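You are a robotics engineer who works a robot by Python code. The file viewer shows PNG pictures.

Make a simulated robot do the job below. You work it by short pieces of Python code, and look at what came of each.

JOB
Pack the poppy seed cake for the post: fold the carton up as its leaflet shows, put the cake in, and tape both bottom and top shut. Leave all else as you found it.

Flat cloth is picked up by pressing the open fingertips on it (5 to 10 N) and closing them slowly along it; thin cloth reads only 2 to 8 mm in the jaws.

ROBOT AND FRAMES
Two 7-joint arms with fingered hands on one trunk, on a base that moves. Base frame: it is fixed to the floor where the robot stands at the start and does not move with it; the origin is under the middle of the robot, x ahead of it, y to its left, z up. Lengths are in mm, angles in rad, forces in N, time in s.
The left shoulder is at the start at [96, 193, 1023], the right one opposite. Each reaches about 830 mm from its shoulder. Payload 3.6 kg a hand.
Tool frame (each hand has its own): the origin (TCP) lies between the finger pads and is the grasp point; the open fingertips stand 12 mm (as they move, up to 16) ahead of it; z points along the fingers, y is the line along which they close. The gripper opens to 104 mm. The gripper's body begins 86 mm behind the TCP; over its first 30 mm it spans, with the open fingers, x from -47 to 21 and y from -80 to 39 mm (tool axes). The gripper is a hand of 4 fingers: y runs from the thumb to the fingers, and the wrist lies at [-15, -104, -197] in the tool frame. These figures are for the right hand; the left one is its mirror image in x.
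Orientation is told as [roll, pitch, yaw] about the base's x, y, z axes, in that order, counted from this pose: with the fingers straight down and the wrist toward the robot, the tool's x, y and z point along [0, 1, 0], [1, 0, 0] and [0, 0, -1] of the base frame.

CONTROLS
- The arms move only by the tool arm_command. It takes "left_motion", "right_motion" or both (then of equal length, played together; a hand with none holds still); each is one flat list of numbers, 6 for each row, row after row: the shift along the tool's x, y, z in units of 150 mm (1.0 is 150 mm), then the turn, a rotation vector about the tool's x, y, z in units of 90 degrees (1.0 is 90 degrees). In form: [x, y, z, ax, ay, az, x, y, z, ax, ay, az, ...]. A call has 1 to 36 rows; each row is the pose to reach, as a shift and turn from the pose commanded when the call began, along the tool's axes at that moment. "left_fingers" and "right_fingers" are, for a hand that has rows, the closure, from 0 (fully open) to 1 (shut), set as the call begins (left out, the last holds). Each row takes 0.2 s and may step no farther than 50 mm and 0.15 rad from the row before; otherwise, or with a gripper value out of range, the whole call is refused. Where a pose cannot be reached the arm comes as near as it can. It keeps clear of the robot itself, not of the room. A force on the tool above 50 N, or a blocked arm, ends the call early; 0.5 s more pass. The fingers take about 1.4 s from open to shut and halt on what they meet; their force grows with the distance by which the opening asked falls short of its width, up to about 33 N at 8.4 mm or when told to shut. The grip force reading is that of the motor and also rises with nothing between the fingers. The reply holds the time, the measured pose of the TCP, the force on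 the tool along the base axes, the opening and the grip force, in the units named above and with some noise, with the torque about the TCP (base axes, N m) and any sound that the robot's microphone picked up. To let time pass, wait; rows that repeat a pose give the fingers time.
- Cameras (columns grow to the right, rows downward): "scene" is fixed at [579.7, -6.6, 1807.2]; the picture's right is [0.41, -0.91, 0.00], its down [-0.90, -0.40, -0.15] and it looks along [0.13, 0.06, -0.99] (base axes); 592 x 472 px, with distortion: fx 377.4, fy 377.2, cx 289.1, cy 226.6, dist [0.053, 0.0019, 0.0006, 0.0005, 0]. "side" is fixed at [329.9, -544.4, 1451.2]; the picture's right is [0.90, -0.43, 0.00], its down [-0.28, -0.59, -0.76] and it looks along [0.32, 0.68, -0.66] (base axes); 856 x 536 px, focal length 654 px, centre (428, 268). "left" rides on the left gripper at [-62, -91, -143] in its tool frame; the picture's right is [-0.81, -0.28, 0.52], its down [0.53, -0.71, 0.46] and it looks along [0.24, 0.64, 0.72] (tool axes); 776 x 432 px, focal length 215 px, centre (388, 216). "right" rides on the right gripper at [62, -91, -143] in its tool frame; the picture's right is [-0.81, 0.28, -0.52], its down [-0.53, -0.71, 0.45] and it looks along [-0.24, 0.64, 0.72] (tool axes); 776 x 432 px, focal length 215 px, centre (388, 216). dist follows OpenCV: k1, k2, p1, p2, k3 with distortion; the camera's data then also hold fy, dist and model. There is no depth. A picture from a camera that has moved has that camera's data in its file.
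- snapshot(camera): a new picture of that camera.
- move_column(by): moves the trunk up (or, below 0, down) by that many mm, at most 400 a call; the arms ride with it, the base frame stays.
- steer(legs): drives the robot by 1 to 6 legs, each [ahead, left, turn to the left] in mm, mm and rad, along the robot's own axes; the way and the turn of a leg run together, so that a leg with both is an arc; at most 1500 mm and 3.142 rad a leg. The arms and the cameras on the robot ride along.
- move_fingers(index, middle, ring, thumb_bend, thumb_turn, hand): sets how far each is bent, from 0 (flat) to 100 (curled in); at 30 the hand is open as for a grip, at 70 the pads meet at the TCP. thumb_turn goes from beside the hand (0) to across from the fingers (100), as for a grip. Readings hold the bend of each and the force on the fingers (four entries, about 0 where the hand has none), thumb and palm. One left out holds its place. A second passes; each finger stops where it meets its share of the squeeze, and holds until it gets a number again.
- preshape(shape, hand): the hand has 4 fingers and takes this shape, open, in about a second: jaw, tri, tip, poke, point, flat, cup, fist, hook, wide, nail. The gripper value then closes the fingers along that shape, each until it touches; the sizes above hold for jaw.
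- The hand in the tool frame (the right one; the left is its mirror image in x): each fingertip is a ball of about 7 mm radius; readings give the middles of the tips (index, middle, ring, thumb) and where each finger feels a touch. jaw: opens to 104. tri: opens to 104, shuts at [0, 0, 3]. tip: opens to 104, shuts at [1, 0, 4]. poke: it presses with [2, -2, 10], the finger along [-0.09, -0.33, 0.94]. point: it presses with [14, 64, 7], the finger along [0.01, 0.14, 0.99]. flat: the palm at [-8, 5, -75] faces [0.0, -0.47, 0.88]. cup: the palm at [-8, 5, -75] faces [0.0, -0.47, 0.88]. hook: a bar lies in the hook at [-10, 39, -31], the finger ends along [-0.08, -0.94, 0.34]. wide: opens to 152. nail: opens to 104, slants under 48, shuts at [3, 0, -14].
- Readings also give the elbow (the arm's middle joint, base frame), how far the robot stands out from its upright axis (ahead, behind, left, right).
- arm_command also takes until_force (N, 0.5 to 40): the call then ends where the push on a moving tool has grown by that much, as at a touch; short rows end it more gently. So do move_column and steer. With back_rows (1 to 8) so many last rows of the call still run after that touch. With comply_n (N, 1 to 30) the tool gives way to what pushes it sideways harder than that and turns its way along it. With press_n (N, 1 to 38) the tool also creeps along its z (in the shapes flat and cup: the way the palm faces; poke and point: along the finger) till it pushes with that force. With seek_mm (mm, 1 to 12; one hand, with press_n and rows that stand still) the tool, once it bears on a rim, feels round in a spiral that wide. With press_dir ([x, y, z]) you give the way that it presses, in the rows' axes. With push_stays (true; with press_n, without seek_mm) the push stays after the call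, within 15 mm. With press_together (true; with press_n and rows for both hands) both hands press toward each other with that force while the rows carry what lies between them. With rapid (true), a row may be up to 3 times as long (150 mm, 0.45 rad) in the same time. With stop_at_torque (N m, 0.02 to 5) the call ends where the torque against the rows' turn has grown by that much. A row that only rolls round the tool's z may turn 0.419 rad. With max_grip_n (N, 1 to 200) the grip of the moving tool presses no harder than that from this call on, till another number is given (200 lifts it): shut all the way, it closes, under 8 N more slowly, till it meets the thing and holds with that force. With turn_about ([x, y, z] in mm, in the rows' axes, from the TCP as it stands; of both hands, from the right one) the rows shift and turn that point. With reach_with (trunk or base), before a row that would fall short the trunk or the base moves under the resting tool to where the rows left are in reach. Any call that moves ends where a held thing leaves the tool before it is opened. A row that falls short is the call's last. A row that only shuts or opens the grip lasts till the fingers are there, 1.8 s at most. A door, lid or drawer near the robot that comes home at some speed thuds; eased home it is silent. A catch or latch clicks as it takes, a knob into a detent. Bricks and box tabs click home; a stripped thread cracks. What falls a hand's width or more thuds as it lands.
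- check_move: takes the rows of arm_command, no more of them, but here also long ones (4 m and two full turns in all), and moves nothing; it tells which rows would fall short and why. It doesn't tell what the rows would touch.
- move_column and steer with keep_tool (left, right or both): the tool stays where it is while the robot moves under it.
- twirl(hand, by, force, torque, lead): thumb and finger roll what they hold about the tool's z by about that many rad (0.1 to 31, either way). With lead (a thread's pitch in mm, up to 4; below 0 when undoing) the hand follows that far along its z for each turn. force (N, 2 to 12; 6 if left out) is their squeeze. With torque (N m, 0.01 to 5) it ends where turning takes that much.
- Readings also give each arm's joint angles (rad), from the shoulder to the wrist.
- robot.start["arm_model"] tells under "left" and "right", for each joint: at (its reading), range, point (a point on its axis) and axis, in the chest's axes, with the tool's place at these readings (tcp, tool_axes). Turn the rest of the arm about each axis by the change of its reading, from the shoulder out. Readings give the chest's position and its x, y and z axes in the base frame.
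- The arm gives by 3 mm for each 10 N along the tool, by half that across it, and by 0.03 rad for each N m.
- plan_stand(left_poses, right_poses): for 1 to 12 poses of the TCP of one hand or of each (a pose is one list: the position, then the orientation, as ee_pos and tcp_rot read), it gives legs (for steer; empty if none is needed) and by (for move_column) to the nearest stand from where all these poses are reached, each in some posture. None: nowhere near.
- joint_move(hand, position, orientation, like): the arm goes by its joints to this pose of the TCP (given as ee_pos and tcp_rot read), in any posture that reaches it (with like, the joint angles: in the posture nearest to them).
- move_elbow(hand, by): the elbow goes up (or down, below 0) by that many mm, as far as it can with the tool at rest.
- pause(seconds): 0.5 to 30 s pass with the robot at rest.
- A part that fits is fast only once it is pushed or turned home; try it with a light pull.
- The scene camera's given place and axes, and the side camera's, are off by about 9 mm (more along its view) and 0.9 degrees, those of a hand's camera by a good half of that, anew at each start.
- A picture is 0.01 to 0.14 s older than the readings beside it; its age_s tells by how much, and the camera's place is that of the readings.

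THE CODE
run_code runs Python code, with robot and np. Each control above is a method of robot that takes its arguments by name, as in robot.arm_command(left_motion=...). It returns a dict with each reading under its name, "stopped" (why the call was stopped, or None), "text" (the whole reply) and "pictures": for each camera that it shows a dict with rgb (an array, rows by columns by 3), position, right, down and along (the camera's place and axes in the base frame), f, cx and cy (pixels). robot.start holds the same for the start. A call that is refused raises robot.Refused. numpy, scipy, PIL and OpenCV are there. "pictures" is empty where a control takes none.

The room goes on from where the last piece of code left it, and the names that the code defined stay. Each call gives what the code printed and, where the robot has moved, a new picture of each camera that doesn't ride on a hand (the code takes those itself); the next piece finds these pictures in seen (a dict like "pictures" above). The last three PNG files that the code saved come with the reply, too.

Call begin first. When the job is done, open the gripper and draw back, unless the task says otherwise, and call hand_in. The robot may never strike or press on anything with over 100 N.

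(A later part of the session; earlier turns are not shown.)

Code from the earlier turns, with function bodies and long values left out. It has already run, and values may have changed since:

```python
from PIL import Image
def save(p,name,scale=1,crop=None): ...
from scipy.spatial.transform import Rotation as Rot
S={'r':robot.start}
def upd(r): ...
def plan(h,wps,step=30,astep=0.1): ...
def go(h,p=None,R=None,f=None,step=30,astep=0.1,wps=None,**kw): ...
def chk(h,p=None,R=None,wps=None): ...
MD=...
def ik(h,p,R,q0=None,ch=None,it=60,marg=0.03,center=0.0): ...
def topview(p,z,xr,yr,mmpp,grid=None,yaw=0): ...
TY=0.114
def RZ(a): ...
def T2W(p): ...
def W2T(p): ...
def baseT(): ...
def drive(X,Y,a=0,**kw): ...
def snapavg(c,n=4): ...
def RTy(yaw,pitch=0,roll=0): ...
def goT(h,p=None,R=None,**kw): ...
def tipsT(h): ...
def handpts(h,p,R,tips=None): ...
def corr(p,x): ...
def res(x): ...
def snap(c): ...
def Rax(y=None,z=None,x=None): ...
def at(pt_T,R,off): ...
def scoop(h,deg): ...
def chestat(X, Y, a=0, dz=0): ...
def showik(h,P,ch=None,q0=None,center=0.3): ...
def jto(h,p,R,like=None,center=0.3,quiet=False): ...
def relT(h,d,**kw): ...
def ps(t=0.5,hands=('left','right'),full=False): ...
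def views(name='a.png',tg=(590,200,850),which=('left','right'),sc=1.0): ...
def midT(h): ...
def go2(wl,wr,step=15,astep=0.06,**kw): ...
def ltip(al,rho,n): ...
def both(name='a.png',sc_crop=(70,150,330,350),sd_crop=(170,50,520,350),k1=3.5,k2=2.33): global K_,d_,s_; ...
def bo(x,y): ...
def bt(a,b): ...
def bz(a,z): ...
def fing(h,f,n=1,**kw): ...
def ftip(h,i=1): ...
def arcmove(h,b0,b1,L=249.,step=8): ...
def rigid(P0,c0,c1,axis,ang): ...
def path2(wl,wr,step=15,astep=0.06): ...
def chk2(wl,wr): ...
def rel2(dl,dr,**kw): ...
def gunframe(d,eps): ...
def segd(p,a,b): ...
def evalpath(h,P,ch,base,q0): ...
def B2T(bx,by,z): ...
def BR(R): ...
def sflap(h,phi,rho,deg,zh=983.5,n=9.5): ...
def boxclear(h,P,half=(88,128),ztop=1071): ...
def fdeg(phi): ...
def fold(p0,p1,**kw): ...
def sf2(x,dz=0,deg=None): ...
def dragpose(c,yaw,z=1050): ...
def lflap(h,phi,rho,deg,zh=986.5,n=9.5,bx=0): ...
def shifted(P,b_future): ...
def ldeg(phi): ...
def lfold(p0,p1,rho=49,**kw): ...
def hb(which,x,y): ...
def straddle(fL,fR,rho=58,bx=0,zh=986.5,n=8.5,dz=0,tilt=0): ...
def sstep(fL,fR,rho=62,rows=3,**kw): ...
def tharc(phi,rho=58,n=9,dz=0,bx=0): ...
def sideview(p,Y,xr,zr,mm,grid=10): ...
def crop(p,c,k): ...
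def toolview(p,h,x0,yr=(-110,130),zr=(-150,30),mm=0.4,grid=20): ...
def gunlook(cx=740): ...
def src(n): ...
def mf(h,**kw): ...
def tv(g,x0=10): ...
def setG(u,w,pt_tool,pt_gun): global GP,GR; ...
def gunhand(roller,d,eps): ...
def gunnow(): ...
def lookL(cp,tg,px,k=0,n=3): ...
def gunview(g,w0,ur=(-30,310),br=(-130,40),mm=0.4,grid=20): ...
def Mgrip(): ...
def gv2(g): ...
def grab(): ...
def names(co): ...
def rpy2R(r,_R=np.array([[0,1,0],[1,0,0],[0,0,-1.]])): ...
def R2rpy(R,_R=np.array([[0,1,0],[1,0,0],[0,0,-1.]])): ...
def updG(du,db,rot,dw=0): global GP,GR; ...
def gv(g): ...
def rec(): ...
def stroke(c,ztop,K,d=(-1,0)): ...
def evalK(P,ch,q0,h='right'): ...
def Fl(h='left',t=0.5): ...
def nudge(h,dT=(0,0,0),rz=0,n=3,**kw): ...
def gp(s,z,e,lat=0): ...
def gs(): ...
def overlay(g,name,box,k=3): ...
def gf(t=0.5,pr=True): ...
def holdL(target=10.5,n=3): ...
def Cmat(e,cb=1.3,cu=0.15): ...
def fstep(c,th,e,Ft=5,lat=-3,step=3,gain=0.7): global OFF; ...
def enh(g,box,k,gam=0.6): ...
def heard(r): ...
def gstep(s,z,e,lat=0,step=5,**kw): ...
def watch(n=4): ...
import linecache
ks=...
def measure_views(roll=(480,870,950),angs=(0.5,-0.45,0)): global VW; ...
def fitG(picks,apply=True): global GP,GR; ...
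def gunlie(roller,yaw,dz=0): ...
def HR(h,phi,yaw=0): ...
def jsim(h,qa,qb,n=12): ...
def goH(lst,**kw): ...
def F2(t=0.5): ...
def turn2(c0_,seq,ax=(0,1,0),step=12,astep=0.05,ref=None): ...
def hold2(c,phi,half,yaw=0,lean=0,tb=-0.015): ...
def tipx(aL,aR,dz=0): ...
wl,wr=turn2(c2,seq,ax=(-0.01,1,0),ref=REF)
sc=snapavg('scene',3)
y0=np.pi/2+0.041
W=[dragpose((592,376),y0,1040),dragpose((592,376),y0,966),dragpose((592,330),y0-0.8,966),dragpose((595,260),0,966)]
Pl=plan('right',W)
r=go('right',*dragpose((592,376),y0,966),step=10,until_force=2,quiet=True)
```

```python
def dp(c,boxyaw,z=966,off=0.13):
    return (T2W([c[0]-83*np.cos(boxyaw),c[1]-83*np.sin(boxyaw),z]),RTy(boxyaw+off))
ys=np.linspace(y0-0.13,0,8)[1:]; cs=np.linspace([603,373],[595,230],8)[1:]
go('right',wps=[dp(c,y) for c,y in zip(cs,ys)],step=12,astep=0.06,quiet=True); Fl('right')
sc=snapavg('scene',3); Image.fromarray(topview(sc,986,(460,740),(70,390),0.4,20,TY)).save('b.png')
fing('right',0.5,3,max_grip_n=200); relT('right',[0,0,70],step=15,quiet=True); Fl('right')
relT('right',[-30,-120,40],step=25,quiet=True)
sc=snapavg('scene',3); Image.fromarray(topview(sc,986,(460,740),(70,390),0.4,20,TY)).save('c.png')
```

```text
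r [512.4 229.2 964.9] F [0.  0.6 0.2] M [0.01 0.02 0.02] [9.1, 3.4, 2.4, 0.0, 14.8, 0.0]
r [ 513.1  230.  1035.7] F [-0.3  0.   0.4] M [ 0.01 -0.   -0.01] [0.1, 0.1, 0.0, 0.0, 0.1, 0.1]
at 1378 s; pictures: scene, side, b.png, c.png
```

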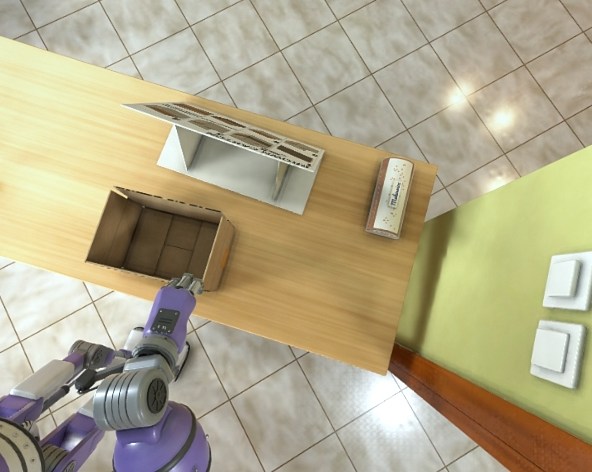

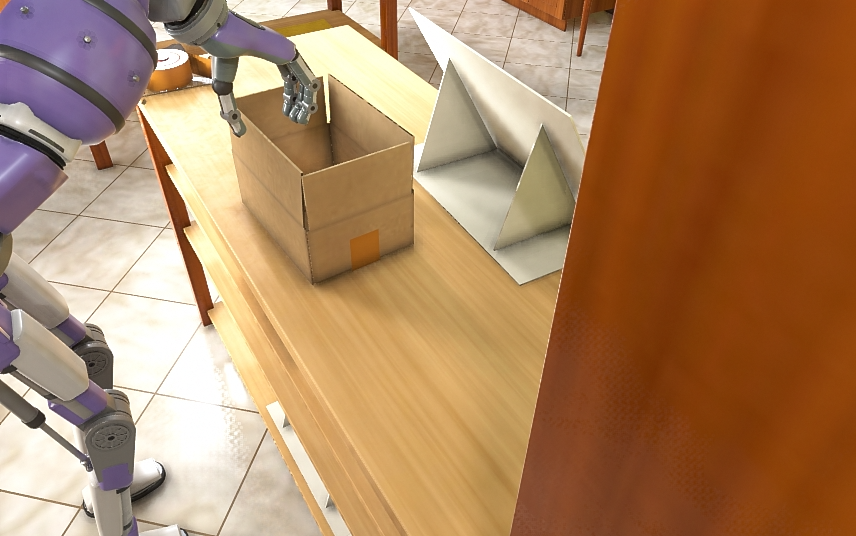

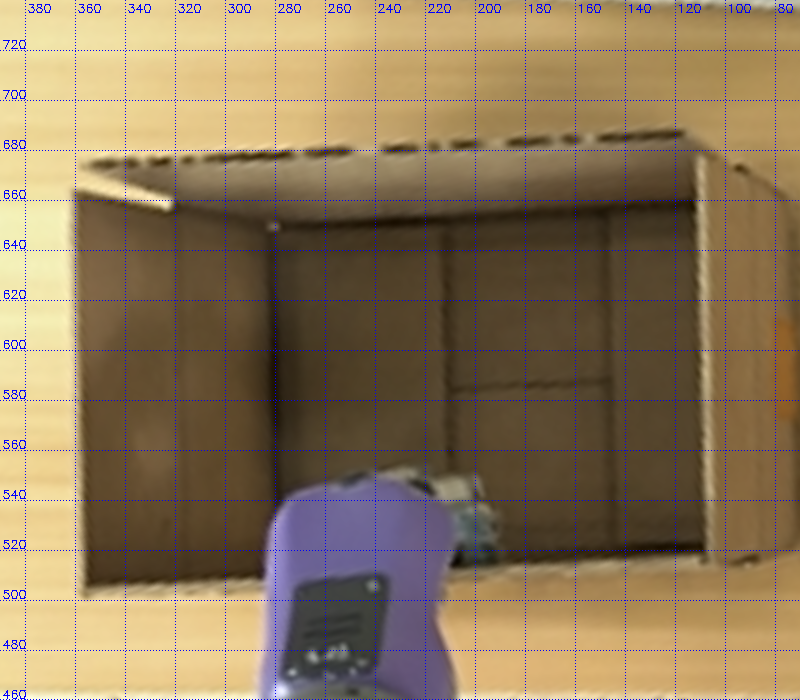

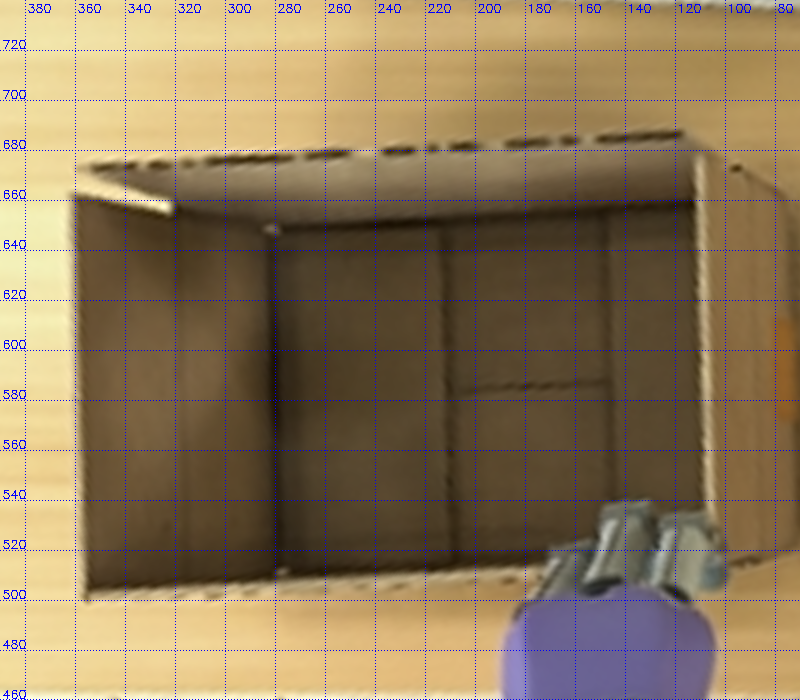

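```python
def cakeR(pitch,yaw=0.025):
    a=np.radians(pitch); return RZ(yaw)@Rax(y=[0,-1,0],z=[np.sin(a),0,-np.cos(a)])
CK=np.array([878,-269,826.])
res_=[]
for h,q0 in (('left',[1.0,0.4,-1.0,1.3,1.4,-1.2,-0.4]),('right',[0.8,0.3,-0.6,1.2,0.2,-1.2,2.0]),('right',[0.8,0.3,-0.6,1.2,-1.0,-1.2,2.5])):
  for X in (200,240):
    for Y,a in ((-150,0),(-100,-0.3),(-50,-0.45),(30,0),(60,-0.3),(0,-0.3)):
      for dz in (70,140,210):
        for pit in (15,30):
            ch=chestat(X,Y,a,dz); q,e,an,pts=ik(h,T2W(CK),cakeR(pit),q0,ch,center=0.3); rg=MD[h]['rg']; m=np.minimum(q-rg[:,0],rg[:,1]-q).min()
            if e<1 and an<0.01 and q[3]>0.6: res_.append((h,X,Y,a,dz,pit,round(m,2),q.round(2).tolist(),W2T(pts[3]).round().tolist()))
for x in res_: print(x)
```

```text
.25), [1.11, -0.15, -0.4, 1.3, -0.68, -1.69, 1.98], [509.0, -286.0, 920.0])
('right', 240, -150, 0, 210, 15, np.float64(0.09), [1.38, -0.28, -0.21, 1.23, -0.79, -1.92, 1.64], [556.0, -252.0, 903.0])
('right', 240, -150, 0, 210, 30, np.float64(0.19), [1.21, -0.22, -0.32, 1.46, -0.79, -1.81, 1.79], [523.0, -267.0, 862.0])
('right', 240, -100, -0.3, 140, 30, np.float64(0.21), [1.37, -0.19, -0.86, 0.99, -0.28, -1.61, 2.17], [506.0, -299.0, 974.0])
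('right', 240, -100, -0.3, 210, 15, np.float64(0.18), [1.78, -0.19, -1.11, 0.84, 0.25, -1.83, 2.11], [560.0, -312.0, 994.0])
('right', 240, -100, -0.3, 210, 30, np.float64(0.21), [1.46, -0.19, -0.79, 1.18, -0.32, -1.78, 2.05], [521.0, -305.0, 914.0])
('right', 240, -50, -0.45, 140, 30, np.float64(0.15), [1.49, -0.25, -1.05, 0.81, -0.08, -1.46, 2.2], [495.0, -274.0, 1006.0])
('right', 240, -50, -0.45, 210, 30, np.float64(0.2), [1.61, -0.2, -1.01, 1.03, -0.05, -1.66, 2.13], [508.0, -297.0, 949.0])
('right', 240, 30, 0, 70, 15, np.float64(0.49), [1.15, 0.21, -0.44, 0.94, -0.24, -1.51, 1.86], [525.0, -216.0, 1028.0])
('right', 240, 30, 0, 70, 30, np.float64(0.56), [0.92, 0.16, -0.23, 1.19, -0.48, -1.34, 1.92], [477.0, -204.0, 981.0])
('right', 240, 30, 0, 140, 15, np.float64(0.25), [1.23, 0.23, -0.33, 1.27, -0.29, -1.76, 1.7], [535.0, -225.0, 945.0])
('right', 240, 30, 0, 140, 30, np.float64(0.46), [1.02, 0.13, -0.14, 1.48, -0.5, -1.54, 1.72], [490.0, -200.0, 901.0])
('right', 240, 30, 0, 210, 15, np.float64(0.05), [1.4, 0.36, -0.48, 1.42, -0.1, -1.96, 1.74], [557.0, -261.0, 908.0])
('right', 240, 30, 0, 210, 30, np.float64(0.33), [1.15, 0.08, -0.06, 1.64, -0.56, -1.68, 1.54], [514.0, -184.0, 844.0])
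('right', 240, 60, -0.3, 70, 30, np.float64(0.39), [1.25, -0.01, -0.68, 0.71, -0.28, -1.16, 2.08], [481.0, -192.0, 1046.0])
('right', 240, 60, -0.3, 140, 15, np.float64(0.42), [1.56, 0.02, -0.83, 0.78, 0.02, -1.54, 1.86], [524.0, -214.0, 1018.0])
('right', 240, 60, -0.3, 140, 30, np.float64(0.46), [1.3, 0.05, -0.6, 1.12, -0.28, -1.44, 1.91], [481.0, -216.0, 955.0])
('right', 240, 60, -0.3, 210, 15, np.float64(0.27), [1.66, 0.08, -0.8, 1.01, 0.05, -1.74, 1.8], [534.0, -237.0, 962.0])
('right', 240, 60, -0.3, 210, 30, np.float64(0.38), [1.4, 0.06, -0.54, 1.31, -0.28, -1.62, 1.8], [496.0, -224.0, 896.0])
('right', 240, 0, -0.3, 70, 30, np.float64(0.3), [1.25, -0.1, -0.77, 0.7, -0.29, -1.24, 2.16], [486.0, -225.0, 1047.0])
('right', 240, 0, -0.3, 140, 15, np.float64(0.33), [1.57, -0.07, -0.91, 0.77, 0.05, -1.6, 1.95], [531.0, -245.0, 1021.0])
('right', 240, 0, -0.3, 140, 30, np.float64(0.37), [1.3, -0.04, -0.67, 1.12, -0.32, -1.52, 1.99], [488.0, -248.0, 955.0])
('right', 240, 0, -0.3, 210, 15, np.float64(0.2), [1.68, -0.01, -0.88, 1.0, 0.07, -1.8, 1.9], [543.0, -268.0, 966.0])
('right', 240, 0, -0.3, 210, 30, np.float64(0.32), [1.4, -0.04, -0.6, 1.3, -0.34, -1.69, 1.86], [503.0, -251.0, 895.0])
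('right', 200, -150, 0, 140, 15, np.float64(0.24), [1.51, -0.16, -0.5, 0.69, -0.36, -1.69, 1.99], [544.0, -280.0, 1014.0])
('right', 200, -150, 0, 140, 30, np.float64(0.27), [1.27, -0.13, -0.44, 1.05, -0.58, -1.62, 2.07], [504.0, -289.0, 952.0])
('right', 200, -150, 0, 210, 15, np.float64(0.15), [1.55, -0.2, -0.32, 0.94, -0.56, -1.86, 1.8], [549.0, -271.0, 943.0])
('right', 200, -150, 0, 210, 30, np.float64(0.22), [1.35, -0.18, -0.35, 1.24, -0.67, -1.76, 1.89], [515.0, -278.0, 891.0])
('right', 200, -100, -0.3, 210, 30, np.float64(0.17), [1.64, -0.23, -0.9, 0.87, -0.13, -1.64, 2.16], [507.0, -298.0, 961.0])
('right', 200, -50, -0.45, 210, 30, np.float64(0.07), [1.79, -0.33, -1.15, 0.62, 0.14, -1.45, 2.19], [491.0, -264.0, 1002.0])
('right', 200, 30, 0, 70, 30, np.float64(0.5), [1.09, 0.1, -0.2, 0.91, -0.53, -1.22, 1.95], [476.0, -189.0, 1013.0])
('right', 200, 30, 0, 140, 15, np.float64(0.42), [1.35, 0.07, -0.13, 0.98, -0.51, -1.58, 1.62], [524.0, -182.0, 971.0])
('right', 200, 30, 0, 140, 30, np.float64(0.49), [1.15, 0.09, -0.11, 1.26, -0.54, -1.45, 1.74], [482.0, -187.0, 925.0])
('right', 200, 30, 0, 210, 15, np.float64(0.31), [1.45, -0.02, 0.05, 1.17, -0.69, -1.69, 1.4], [539.0, -157.0, 911.0])
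('right', 200, 30, 0, 210, 30, np.float64(0.43), [1.26, 0.03, -0.02, 1.43, -0.6, -1.58, 1.56], [502.0, -171.0, 867.0])
('right', 200, 60, -0.3, 140, 30, np.float64(0.36), [1.46, -0.04, -0.61, 0.78, -0.27, -1.29, 1.95], [476.0, -197.0, 996.0])
('right', 200, 60, -0.3, 210, 30, np.float64(0.39), [1.53, -0.01, -0.55, 1.03, -0.27, -1.5, 1.84], [484.0, -210.0, 930.0])
('right', 200, 0, -0.3, 140, 30, np.float64(0.29), [1.47, -0.12, -0.72, 0.77, -0.25, -1.37, 2.06], [481.0, -231.0, 999.0])
('right', 200, 0, -0.3, 210, 30, np.float64(0.32), [1.55, -0.08, -0.66, 1.02, -0.26, -1.57, 1.94], [491.0, -245.0, 934.0])
('right', 240, -150, 0, 70, 15, np.float64(0.25), [1.28, -0.15, -0.54, 0.64, -0.36, -1.57, 2.1], [548.0, -280.0, 1060.0])
('right', 240, -150, 0, 70, 30, np.float64(0.28), [1.04, -0.12, -0.47, 0.98, -0.61, -1.5, 2.19], [502.0, -291.0, 1004.0])
('right', 240, -150, 0, 140, 15, np.float64(0.19), [1.29, -0.19, -0.34, 1.06, -0.6, -1.82, 1.84], [547.0, -275.0, 960.0])
('right', 240, -150, 0, 140, 30, np.float64(0.25), [1.11, -0.16, -0.38, 1.3, -0.7, -1.69, 1.97], [508.0, -283.0, 919.0])
('right', 240, -150, 0, 210, 15, np.float64(0.09), [1.38, -0.28, -0.21, 1.23, -0.79, -1.92, 1.64], [556.0, -252.0, 903.0])
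('right', 240, -150, 0, 210, 30, np.float64(0.18), [1.21, -0.22, -0.32, 1.46, -0.79, -1.8, 1.79], [523.0, -266.0, 862.0])
('right', 240, -100, -0.3, 140, 30, np.float64(0.2), [1.35, -0.2, -0.83, 0.99, -0.32, -1.6, 2.16], [505.0, -295.0, 972.0])
('right', 240, -100, -0.3, 210, 15, np.float64(0.17), [1.72, -0.23, -0.95, 0.84, 0.06, -1.84, 2.03], [555.0, -301.0, 981.0])
('right', 240, -100, -0.3, 210, 30, np.float64(0.19), [1.44, -0.21, -0.75, 1.18, -0.36, -1.77, 2.02], [519.0, -300.0, 911.0])
('right', 240, -50, -0.45, 140, 30, np.float64(0.14), [1.48, -0.26, -1.01, 0.81, -0.12, -1.46, 2.19], [494.0, -271.0, 1003.0])
('right', 240, -50, -0.45, 210, 30, np.float64(0.18), [1.59, -0.22, -0.97, 1.03, -0.1, -1.66, 2.1], [506.0, -292.0, 945.0])
('right', 240, 30, 0, 70, 15, np.float64(0.5), [1.11, 0.1, -0.19, 0.94, -0.46, -1.47, 1.74], [521.0, -189.0, 1018.0])
('right', 240, 30, 0, 70, 30, np.float64(0.5), [0.91, 0.1, -0.14, 1.19, -0.55, -1.31, 1.87], [475.0, -190.0, 978.0])
('right', 240, 30, 0, 140, 15, np.float64(0.36), [1.19, 0.01, 0.0, 1.27, -0.64, -1.65, 1.48], [532.0, -165.0, 933.0])
('right', 240, 30, 0, 140, 30, np.float64(0.46), [1.02, 0.06, -0.05, 1.48, -0.58, -1.5, 1.65], [489.0, -180.0, 899.0])
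('right', 240, 30, 0, 210, 15, np.float64(0.28), [1.32, -0.11, 0.15, 1.42, -0.81, -1.73, 1.26], [554.0, -133.0, 881.0])
('right', 240, 30, 0, 210, 30, np.float64(0.38), [1.15, -0.02, 0.03, 1.64, -0.65, -1.63, 1.46], [514.0, -158.0, 843.0])
('right', 240, 60, -0.3, 70, 30, np.float64(0.36), [1.23, -0.04, -0.59, 0.71, -0.36, -1.15, 2.04], [480.0, -186.0, 1043.0])
('right', 240, 60, -0.3, 140, 15, np.float64(0.36), [1.5, -0.04, -0.62, 0.78, -0.18, -1.53, 1.77], [522.0, -198.0, 1007.0])
('right', 240, 60, -0.3, 140, 30, np.float64(0.42), [1.28, 0.01, -0.52, 1.12, -0.35, -1.43, 1.86], [479.0, -205.0, 950.0])
('right', 240, 60, -0.3, 210, 15, np.float64(0.29), [1.57, -0.05, -0.5, 1.01, -0.27, -1.72, 1.63], [532.0, -203.0, 941.0])
('right', 240, 60, -0.3, 210, 30, np.float64(0.4), [1.37, -0.0, -0.44, 1.31, -0.37, -1.6, 1.72], [495.0, -206.0, 889.0])
('right', 240, 0, -0.3, 70, 30, np.float64(0.28), [1.23, -0.12, -0.7, 0.7, -0.36, -1.23, 2.14], [484.0, -220.0, 1044.0])
('right', 240, 0, -0.3, 140, 15, np.float64(0.28), [1.52, -0.12, -0.73, 0.77, -0.14, -1.59, 1.88], [528.0, -232.0, 1011.0])
('right', 240, 0, -0.3, 140, 30, np.float64(0.34), [1.28, -0.06, -0.62, 1.12, -0.37, -1.51, 1.95], [486.0, -240.0, 951.0])
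('right', 240, 0, -0.3, 210, 15, np.float64(0.22), [1.58, -0.12, -0.61, 1.0, -0.23, -1.79, 1.74], [538.0, -239.0, 945.0])
('right', 240, 0, -0.3, 210, 30, np.float64(0.32), [1.37, -0.08, -0.54, 1.3, -0.41, -1.67, 1.81], [501.0, -240.0, 891.0])
at 1378 s; pictures: none, as the robot has not moved
```

```python
bb=baseT()
goT('left',[bb[0]+340,bb[1]+250,1200],RTy(-0.6,-0.4,0),f=0.2,quiet=True)
goT('right',[bb[0]+400,bb[1]-140,1080],RTy(-0.7,0,0),f=0.0,quiet=True)
r=upd(robot.move_elbow(hand='right',by=-150)); print(r['stopped'])
ps(full=True); print(S['r']['stands out'])
```

```text
None
t 1385.1  baseT [119.3 410.8   0. ] trunk [-531.0, 5.0]
  L pT [ 461.   659.9 1199.9] rpyT [ 0.001 -0.398 -0.599] F [-0.1 -0.  -0.2] M [ 0.    0.01 -0.02] gap 83.5 g 0.1 ff [0.0, 0.1, 0.1, 0.0, 0.0, 0.0]
     q [-0.421, 1.222, 0.885, 2.435, 1.56, -0.935, 0.035] elbowT [  94.  905. 1227.] tips [[-6.3, 49.1, 5.1], [10.8, 48.4, 3.6], [28.5, 49.5, 0.5], [-1.0, -48.7, 3.6]] [38.0, 38.0, 38.0, 38.0, 99.0]
  R pT [ 517.3  270.7 1077.8] rpyT [ 0.001 -0.003 -0.704] F [-0.3 -0.  -0.1] M [0.01 0.02 0.01] gap 98.1 g 0.1 ff [0.1, 0.0, 0.1, 0.0, 0.0, 0.0]
     q [1.484, 0.684, -1.435, 2.206, 0.848, -2.019, 2.047] elbowT [ 380.   43. 1252.] tips [[6.2, 56.7, 3.0], [-10.4, 58.8, 3.6], [-28.6, 59.3, -0.3], [0.3, -59.4, 2.4]] [31.0, 30.0, 30.0, 34.0, 97.0]
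   stops so far : 2
[459.0, 260.0, 566.0, 432.0]
at 1385 s; pictures: scene, side
```

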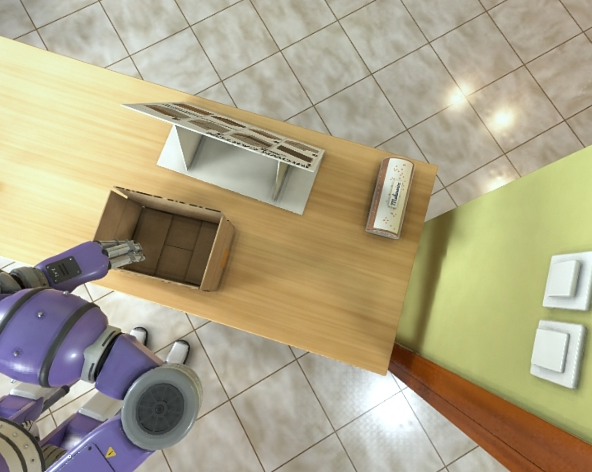

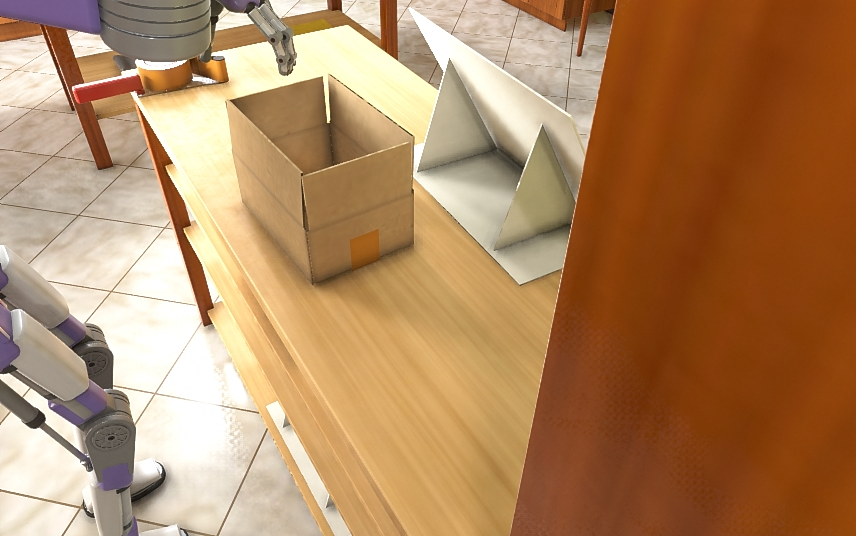

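```python
drive(130,140,0)
def cakeR(pitch,tilt=0,yaw=0.025):
    a=np.radians(pitch); return RZ(yaw)@Rax(y=[0,-1,0],z=[np.sin(a),0,-np.cos(a)])@Rot.from_euler('x',np.radians(tilt)).as_matrix()
W=[(T2W([600,-60,1060]),RTy(-0.8,-0.25,0)),(T2W([650,-130,960]),cakeR(25))]
Pl=plan('right',W); showik('right',Pl[::2]+[Pl[-1]]); print(chk('right',wps=W)[:300])
for t in (10,-10): print(t,[W2T(a).round().tolist() for a,_ in handpts('right',T2W(CK),cakeR(10,t))][:4])
```

```text
drive None [129.626 142.278  -0.001]
r err 0.0 0.0 q [ 1.87  0.67 -1.89  2.17  0.98 -1.76  2.23] elb [ 397. -219. 1338.] wr [ 450.   56. 1265.]
r err 0.0 0.0 q [ 1.77  0.7  -1.87  2.08  0.79 -1.81  2.17] elb [ 394. -225. 1313.] wr [ 473.   44. 1239.]
r err 0.0 0.0 q [ 1.63  0.73 -1.77  2.    0.65 -1.84  2.17] elb [ 388. -232. 1279.] wr [ 492.   31. 1215.]
r err 0.0 0.0 q [ 1.45  0.75 -1.62  1.92  0.55 -1.85  2.24] elb [ 376. -237. 1242.] wr [ 506.   17. 1194.]
r err 0.0 0.0 q [ 1.24  0.75 -1.4   1.84  0.43 -1.86  2.28] elb [ 361. -237. 1199.] wr [ 521.    3. 1173.]
r err 0.0 0.0 q [ 0.96  0.67 -1.03  1.75  0.22 -1.86  2.23] elb [ 335. -221. 1140.] wr [ 536.  -12. 1153.]
r err 0.0 0.0 q [ 0.59  0.3  -0.38  1.65 -0.32 -1.77  1.88] elb [ 292. -128. 1048.] wr [ 550.  -28. 1132.]
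r err 0.0 0.0 q [ 0.53 -0.02 -0.04  1.65 -0.65 -1.6   1.57] elb [ 280.  -40. 1029.] wr [ 550.  -28. 1132.]
every row is in reach
right fingertips at the last pose, as now bent (base frame): [[675.0, -111.0, 959.0], [661.0, -115.0, 951.0], [644.0, -118.0, 948.0], [653.0, 3.0, 958.0]]
10 [[888.0, -324.0, 814.0], [872.0, -326.0, 811.0], [853.0, -328.0, 811.0], [875.0, -210.0, 834.0]]
-10 [[884.0, -325.0, 834.0], [868.0, -328.0, 831.0], [849.0, -328.0, 831.0], [879.0, -211.0, 814.0]]
at 1391 s; pictures: scene, side
```

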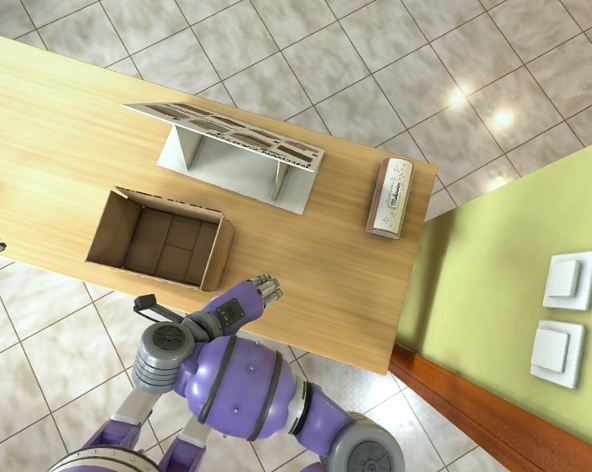

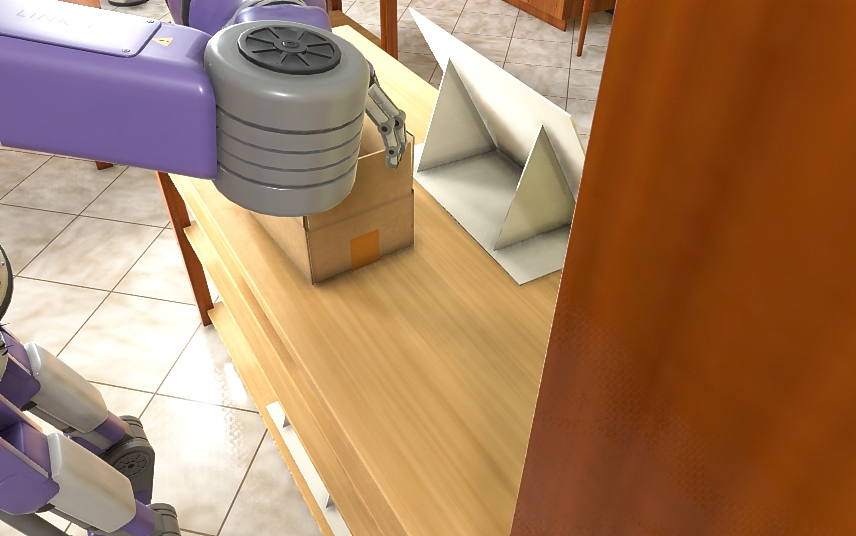

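```python
go('right',wps=W[:1],quiet=True); print(W2T(S['r']['right_elbow']))
r=upd(robot.move_elbow(hand='right',by=-120)); print(W2T(r['right_elbow']))
go('right',wps=W[1:],quiet=True); print(W2T(S['r']['right_elbow']))
r=upd(robot.move_elbow(hand='right',by=-200)); print(W2T(r['right_elbow']),r['right_joint angles'],r['stands out'])
if W2T(r['right_elbow'])[1]>-160:
    r=upd(robot.steer(legs=[[100.,-100.,0.]])); print(r['stopped'],baseT())
ps(full=True); print(S['r']['stands out'])
g=snapavg('right',3); save(g,'a.png')
```

```text
[ 393.553 -229.457 1280.8  ]
[ 372.641 -228.371 1210.9  ]
[ 337.502 -224.952 1149.9  ]
[ 285.156  -89.619 1033.9  ] [0.55, 0.15, -0.213, 1.655, -0.485, -1.703, 1.719] [540.0, 260.0, 566.0, 351.0]
stopped in leg 1: the robot was blocked (the scanner: something stands in the base's way); the commanded pose is now the measured one [203.675  74.314  -0.002]
t 1405.3  baseT [203.68  74.31  -0.  ] trunk [-531.0, 6.0]
  L pT [ 542.2  325.5 1200.7] rpyT [ 0.001 -0.401 -0.601] F [-0.  -0.1 -0. ] M [-0.01  0.   -0.01] gap 83.5 g 0.1 ff [0.0, 0.0, 0.0, 0.0, 0.0, 0.0]
     q [-0.421, 1.222, 0.885, 2.435, 1.562, -0.935, 0.035] elbowT [ 178.  569. 1224.] tips [[-6.3, 49.1, 5.1], [10.8, 48.4, 3.6], [28.5, 49.5, 0.5], [-1.0, -48.7, 3.6]] [38.0, 38.0, 38.0, 38.0, 99.0]
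  R pT [ 722.3 -200.5  962.7] rpyT [ 0.44   0.001 -1.544] F [-0.4 -0.2  0.5] M [ 0.01 -0.    0.03] gap 98.1 g 0.1 ff [0.1, 0.1, 0.1, 0.0, 0.1, 0.0]
     q [0.55, 0.152, -0.216, 1.656, -0.485, -1.703, 1.723] elbowT [ 357. -157. 1038.] tips [[6.2, 56.7, 3.0], [-10.4, 58.8, 3.6], [-28.6, 59.3, -0.3], [0.3, -59.4, 2.4]] [31.0, 30.0, 30.0, 34.0, 97.0]
   stops so far : 3
[540.0, 260.0, 566.0, 351.0]
at 1406 s; pictures: scene, side, a.png
```

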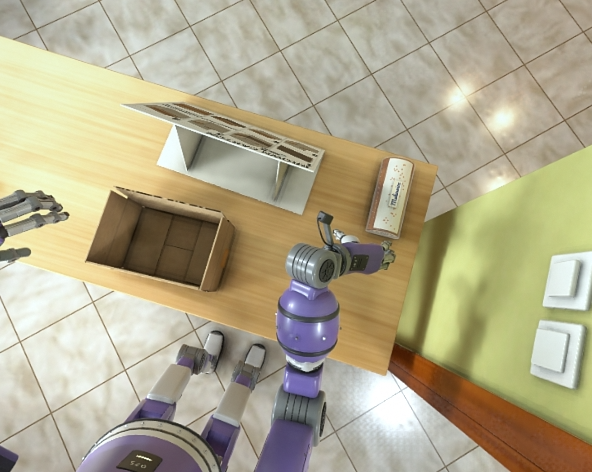

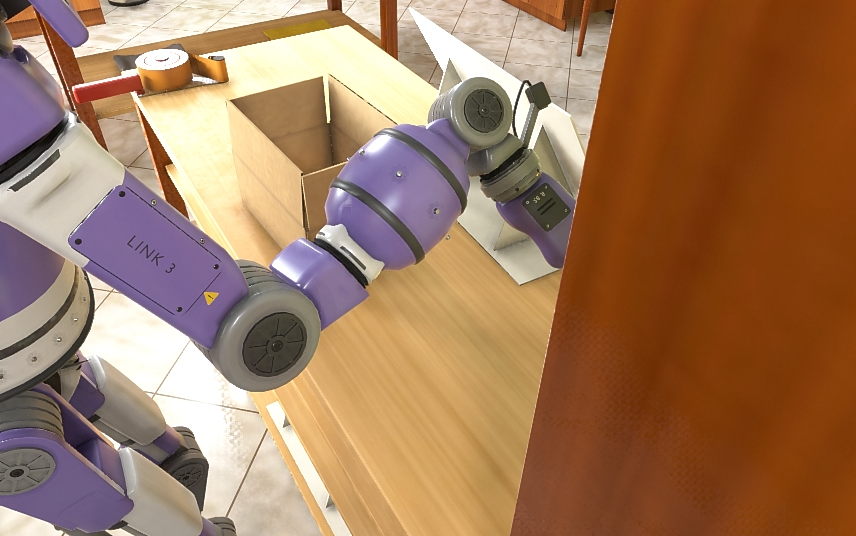

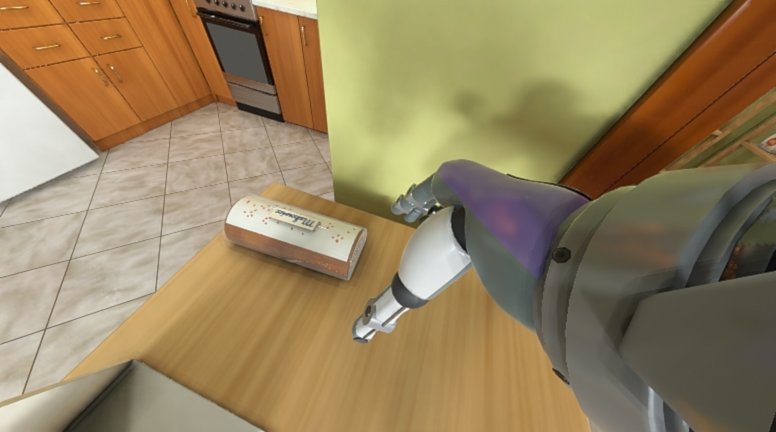

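```python
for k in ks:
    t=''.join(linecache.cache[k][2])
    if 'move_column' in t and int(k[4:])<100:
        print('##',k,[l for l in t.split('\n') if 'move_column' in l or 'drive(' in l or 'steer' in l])
sc=snapavg('scene',3)
Image.fromarray(np.hstack([topview(g,800,(740,1030),(-380,-180),0.4,20,TY),topview(g,830,(740,1030),(-380,-180),0.4,20,TY),topview(g,860,(740,1030),(-380,-180),0.4,20,TY)])).save('a.png')
save(g,'b.png',5,(200,170,400,300))
sd=snapavg('side',2); save(sd,'c.png',3,(0,300,330,536))
```

```text
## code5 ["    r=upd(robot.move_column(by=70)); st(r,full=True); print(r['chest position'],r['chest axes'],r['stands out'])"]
at 1409 s; pictures: a.png, b.png, c.png
```

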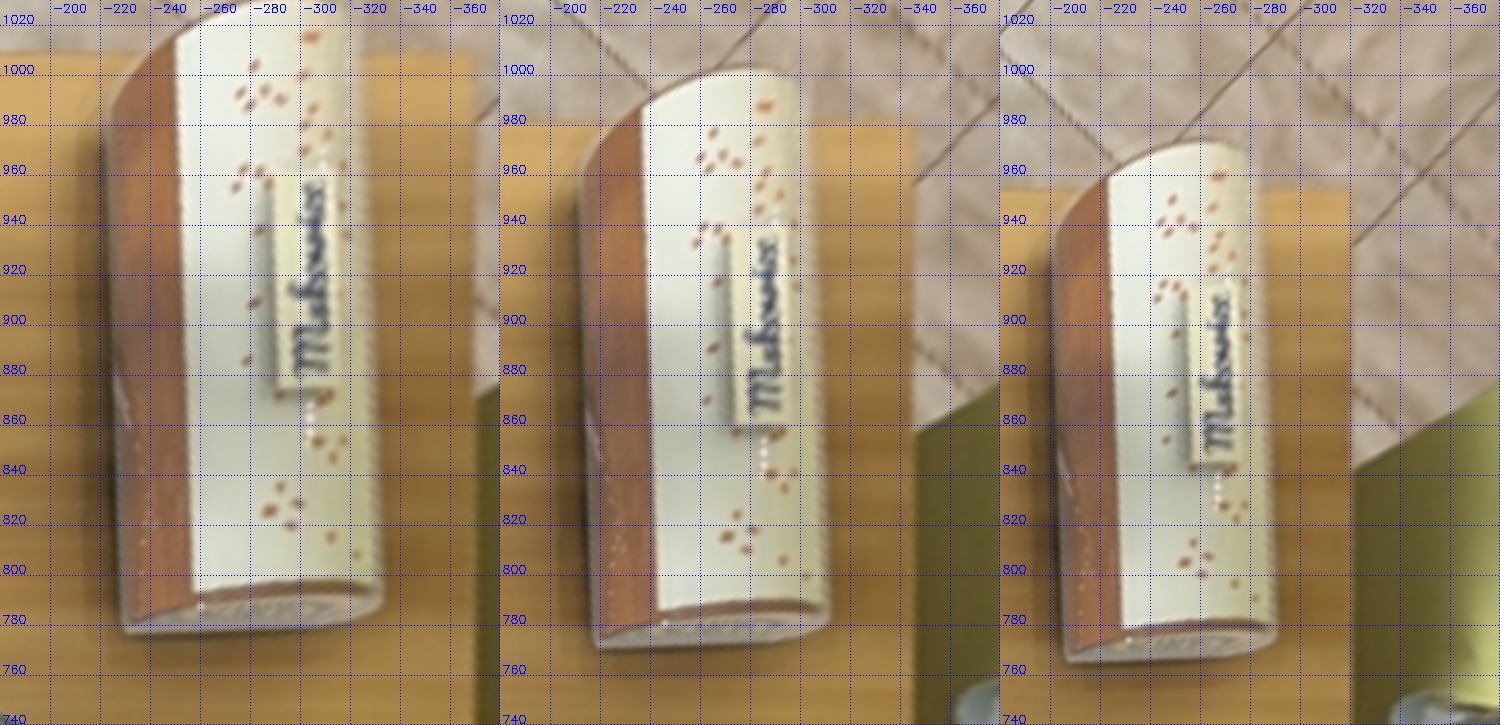

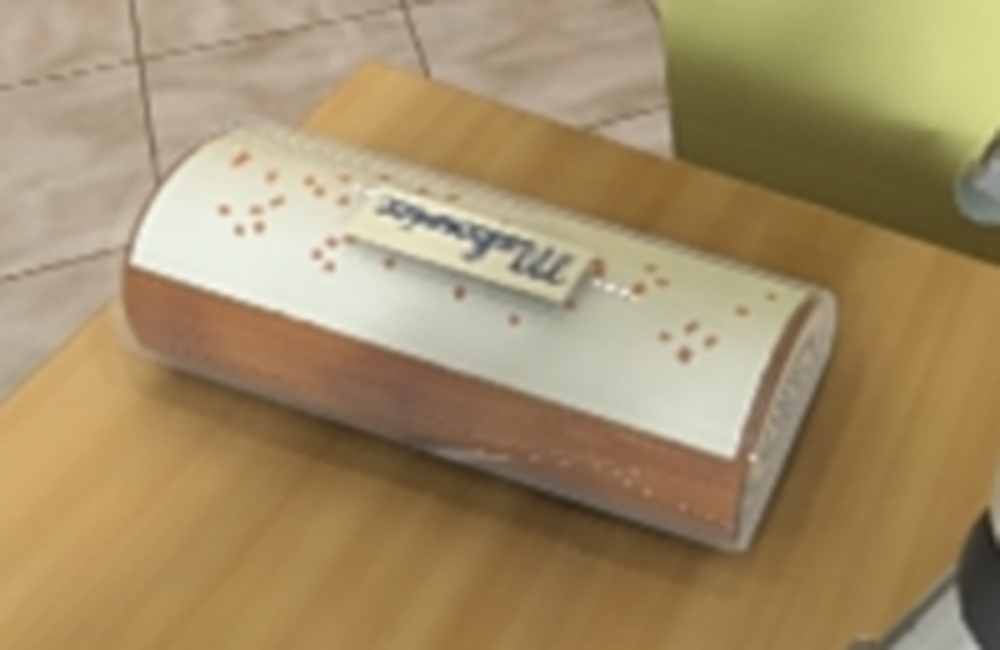

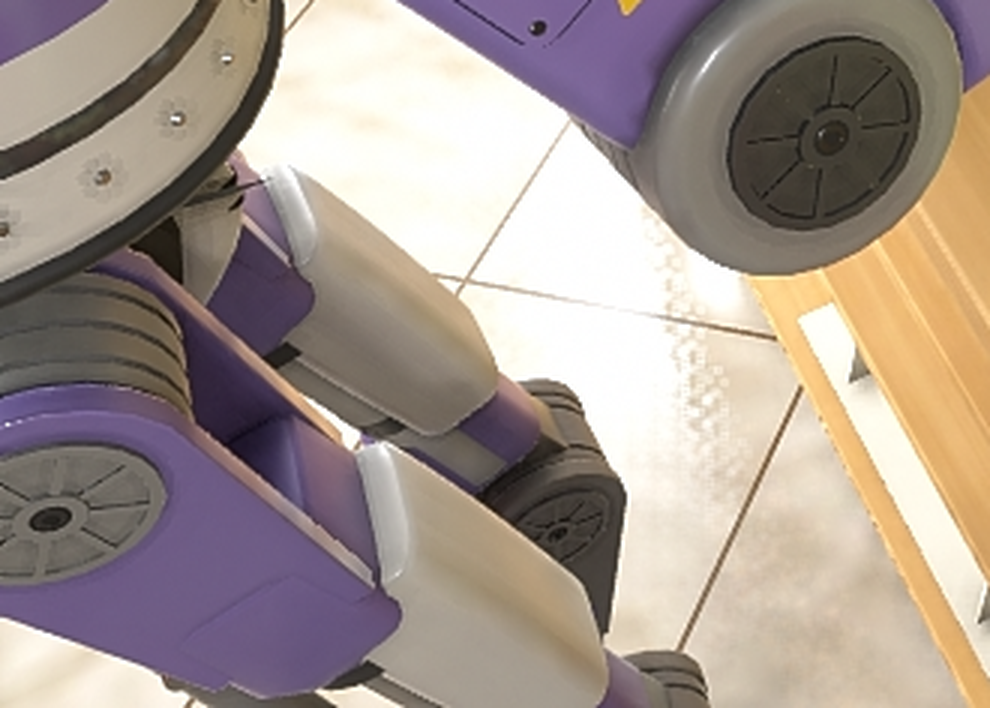

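```python
def kneeview(name):
    both(name,sc_crop=(130,300,310,440),sd_crop=(60,340,330,536),k1=4.5,k2=3.2)
relT('right',[-20,0,90],quiet=True)
kneeview('a.png')
r=upd(robot.move_column(by=-60)); print(r['stopped'],r['chest position'],r['trunk travel left (down, up)'],r['stands out'])
ps()
kneeview('b.png')
```

```text
None [219.7, 100.2, 1251.3] [-471.0, 66.0] [520.0, 260.0, 545.0, 353.0]
t 1416.2  baseT [203.68  74.31  -0.  ] trunk [-471.0, 66.0]
  L pT [ 546.5  325.5 1119.5] rpyT [-0.035 -0.351 -0.587] F [ 0.1  0.2 -0.4] M [0.02 0.02 0.04] gap 83.5 g 0.0 ff [0.0, 0.0, 0.0, 0.0, 0.0, 0.0]
  R pT [ 701.9 -200.1  992. ] rpyT [ 0.441  0.004 -1.546] F [-0.3 -0.2 -0. ] M [-0.   -0.01  0.02] gap 98.1 g 0.1 ff [0.1, 0.0, 0.0, 0.0, 0.1, 0.0]
   stops so far : 3
at 1417 s; pictures: scene, side, a.png, b.png
```

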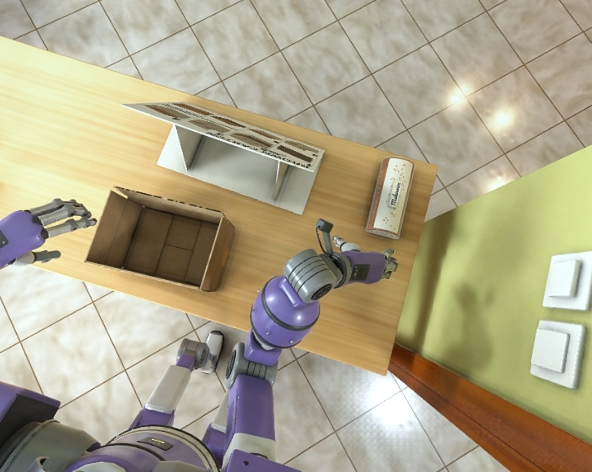

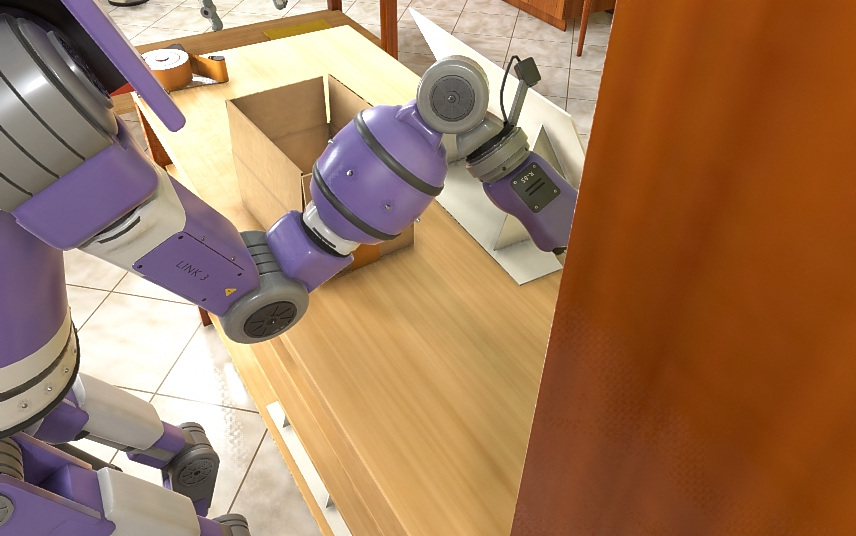

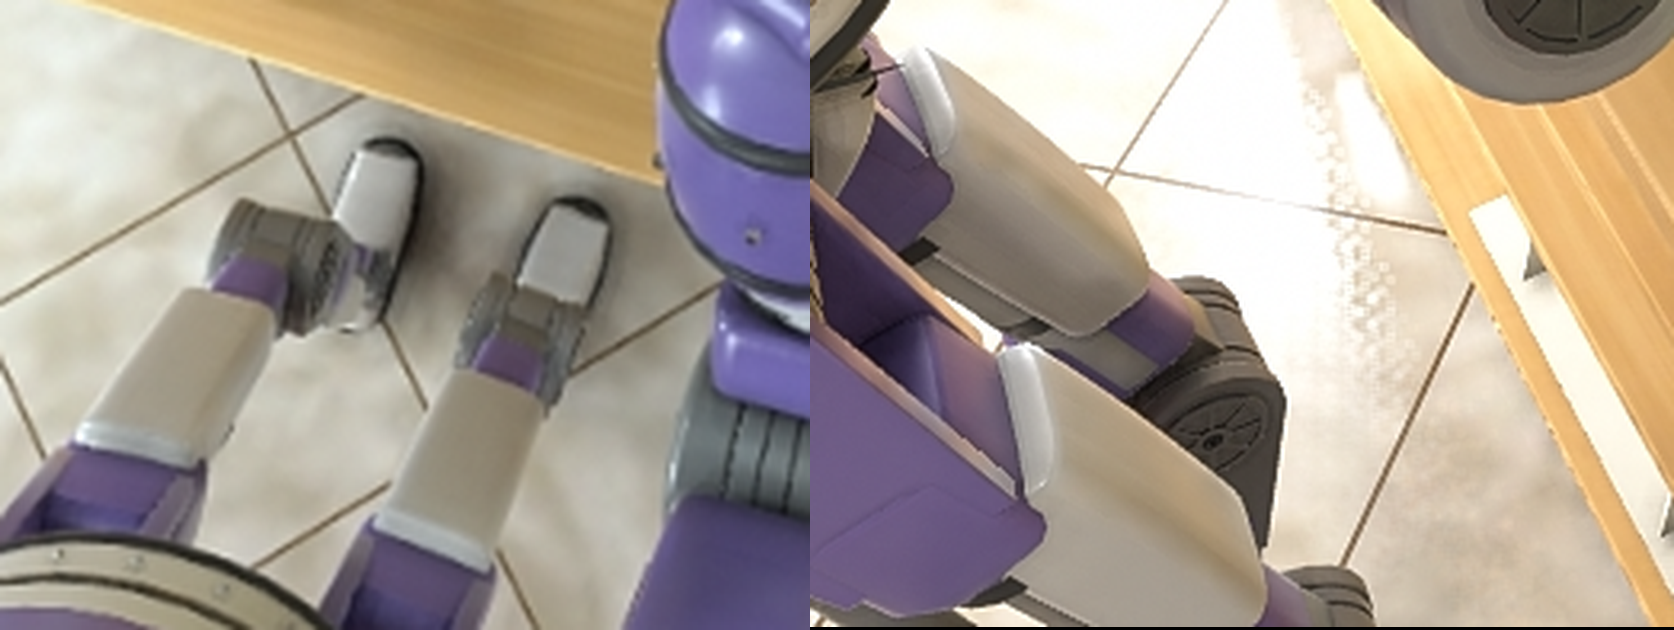

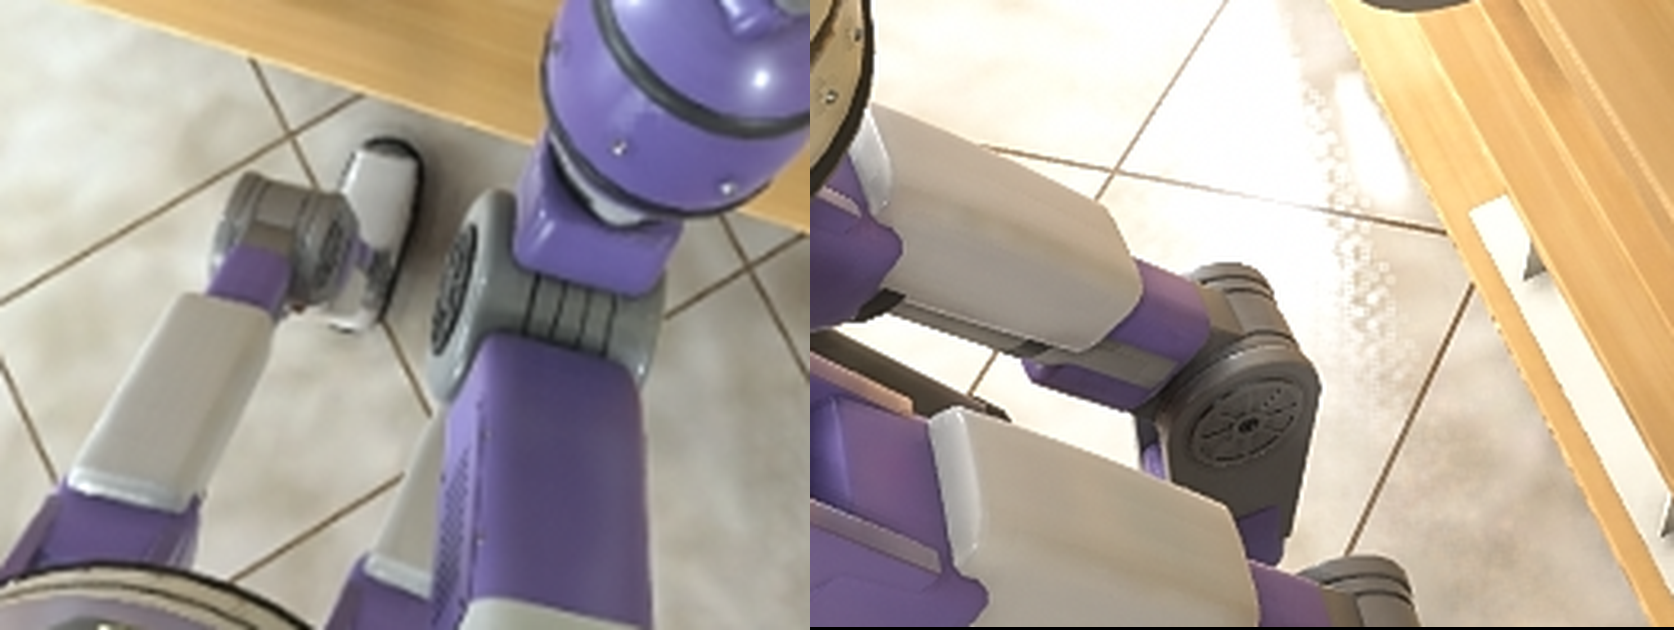

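```python
r=ps(0.5,full=True)
print(r['text'][:2500])
for c in ['right','left']:
    g=snap(c); save(g['rgb'],c+'.png')
```

```text
t 1419.1  baseT [203.68  74.31  -0.  ] trunk [-471.0, 66.0]
  L pT [ 546.5  325.6 1119.2] rpyT [-0.035 -0.351 -0.587] F [-0.6 -0.5 -0. ] M [ 0.02 -0.   -0.01] gap 83.5 g 0.0 ff [0.0, 0.0, 0.0, 0.0, 0.0, 0.0]
     q [-0.063, 1.021, 0.846, 2.513, 1.562, -1.182, 0.017] elbowT [ 207.  546. 1103.] tips [[-6.3, 49.1, 5.1], [10.8, 48.4, 3.6], [28.5, 49.5, 0.5], [-1.0, -48.7, 3.6]] [38.0, 38.0, 38.0, 38.0, 99.0]
  R pT [ 701.8 -200.1  991.5] rpyT [ 0.441  0.004 -1.546] F [ 0.1  0.2 -0. ] M [-0.04 -0.03  0.  ] gap 98.1 g 0.2 ff [0.0, 0.0, 0.0, 0.0, 0.1, 0.0]
     q [0.742, -0.239, 0.103, 2.049, -0.873, -1.749, 1.155] elbowT [388. -45. 974.] tips [[6.2, 56.7, 3.0], [-10.4, 58.8, 3.6], [-28.6, 59.3, -0.3], [0.3, -59.4, 2.4]] [31.0, 30.0, 30.0, 34.0, 97.0]
   stops so far : 3
time: 1419.1
left_ee_pos: [505.9, 385.7, 1119.2]
left_tcp_rot: [-0.035, -0.351, -0.473]
left_force: [0.0, 0.6, -0.2]
left_mean force: [-0.49, -0.59, -0.03]
left_moment: [0.02, 0.0, -0.01]
left_finger_gap: 83.5
left_gripper_force: 0.0
left_shape: jaw
left_bend: [38.0, 38.0, 38.0, 38.0, 99.0]
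left_finger forces: [0.0, 0.0, 0.0, 0.0, 0.0, 0.0]
left_fingertips: [[-6.3, 49.1, 5.1], [10.8, 48.4, 3.6], [28.5, 49.5, 0.5], [-1.0, -48.7, 3.6]]
left_joint angles: [-0.063, 1.021, 0.846, 2.513, 1.562, -1.182, 0.017]
left_elbow: [143.4, 566.4, 1102.7]
right_ee_pos: [720.0, -119.0, 991.5]
right_tcp_rot: [0.441, 0.004, -1.432]
right_force: [0.2, -0.5, 1.0]
right_mean force: [0.12, 0.21, -0.04]
right_moment: [-0.04, -0.03, 0.0]
right_finger_gap: 98.1
right_gripper_force: 0.2
right_shape: jaw
right_bend: [31.0, 30.0, 30.0, 34.0, 97.0]
right_finger forces: [0.0, 0.0, 0.0, 0.0, 0.1, 0.0]
right_fingertips: [[6.2, 56.7, 3.0], [-10.4, 58.8, 3.6], [-28.6, 59.3, -0.3], [0.3, -59.4, 2.4]]
right_joint angles: [0.742, -0.239, 0.103, 2.049, -0.873, -1.749, 1.155]
right_elbow: [391.0, -0.8, 974.1]
trunk travel left (down, up): [-471.0, 66.0]
robot x, y, heading: [193.9, 97.0, 0.112]
stands out: [519.0, 260.0, 545.0, 352.0]
chest position: [219.8, 100.3, 1251.4]
chest axes: [[0.9313, 0.1065, -0.3483], [-0.1136, 0.9935, 0.0], [0.346, 0.0396, 0.9374]]
stops so far: 3
at 1420 s; pictures: scene, side, right.png, left.png
```

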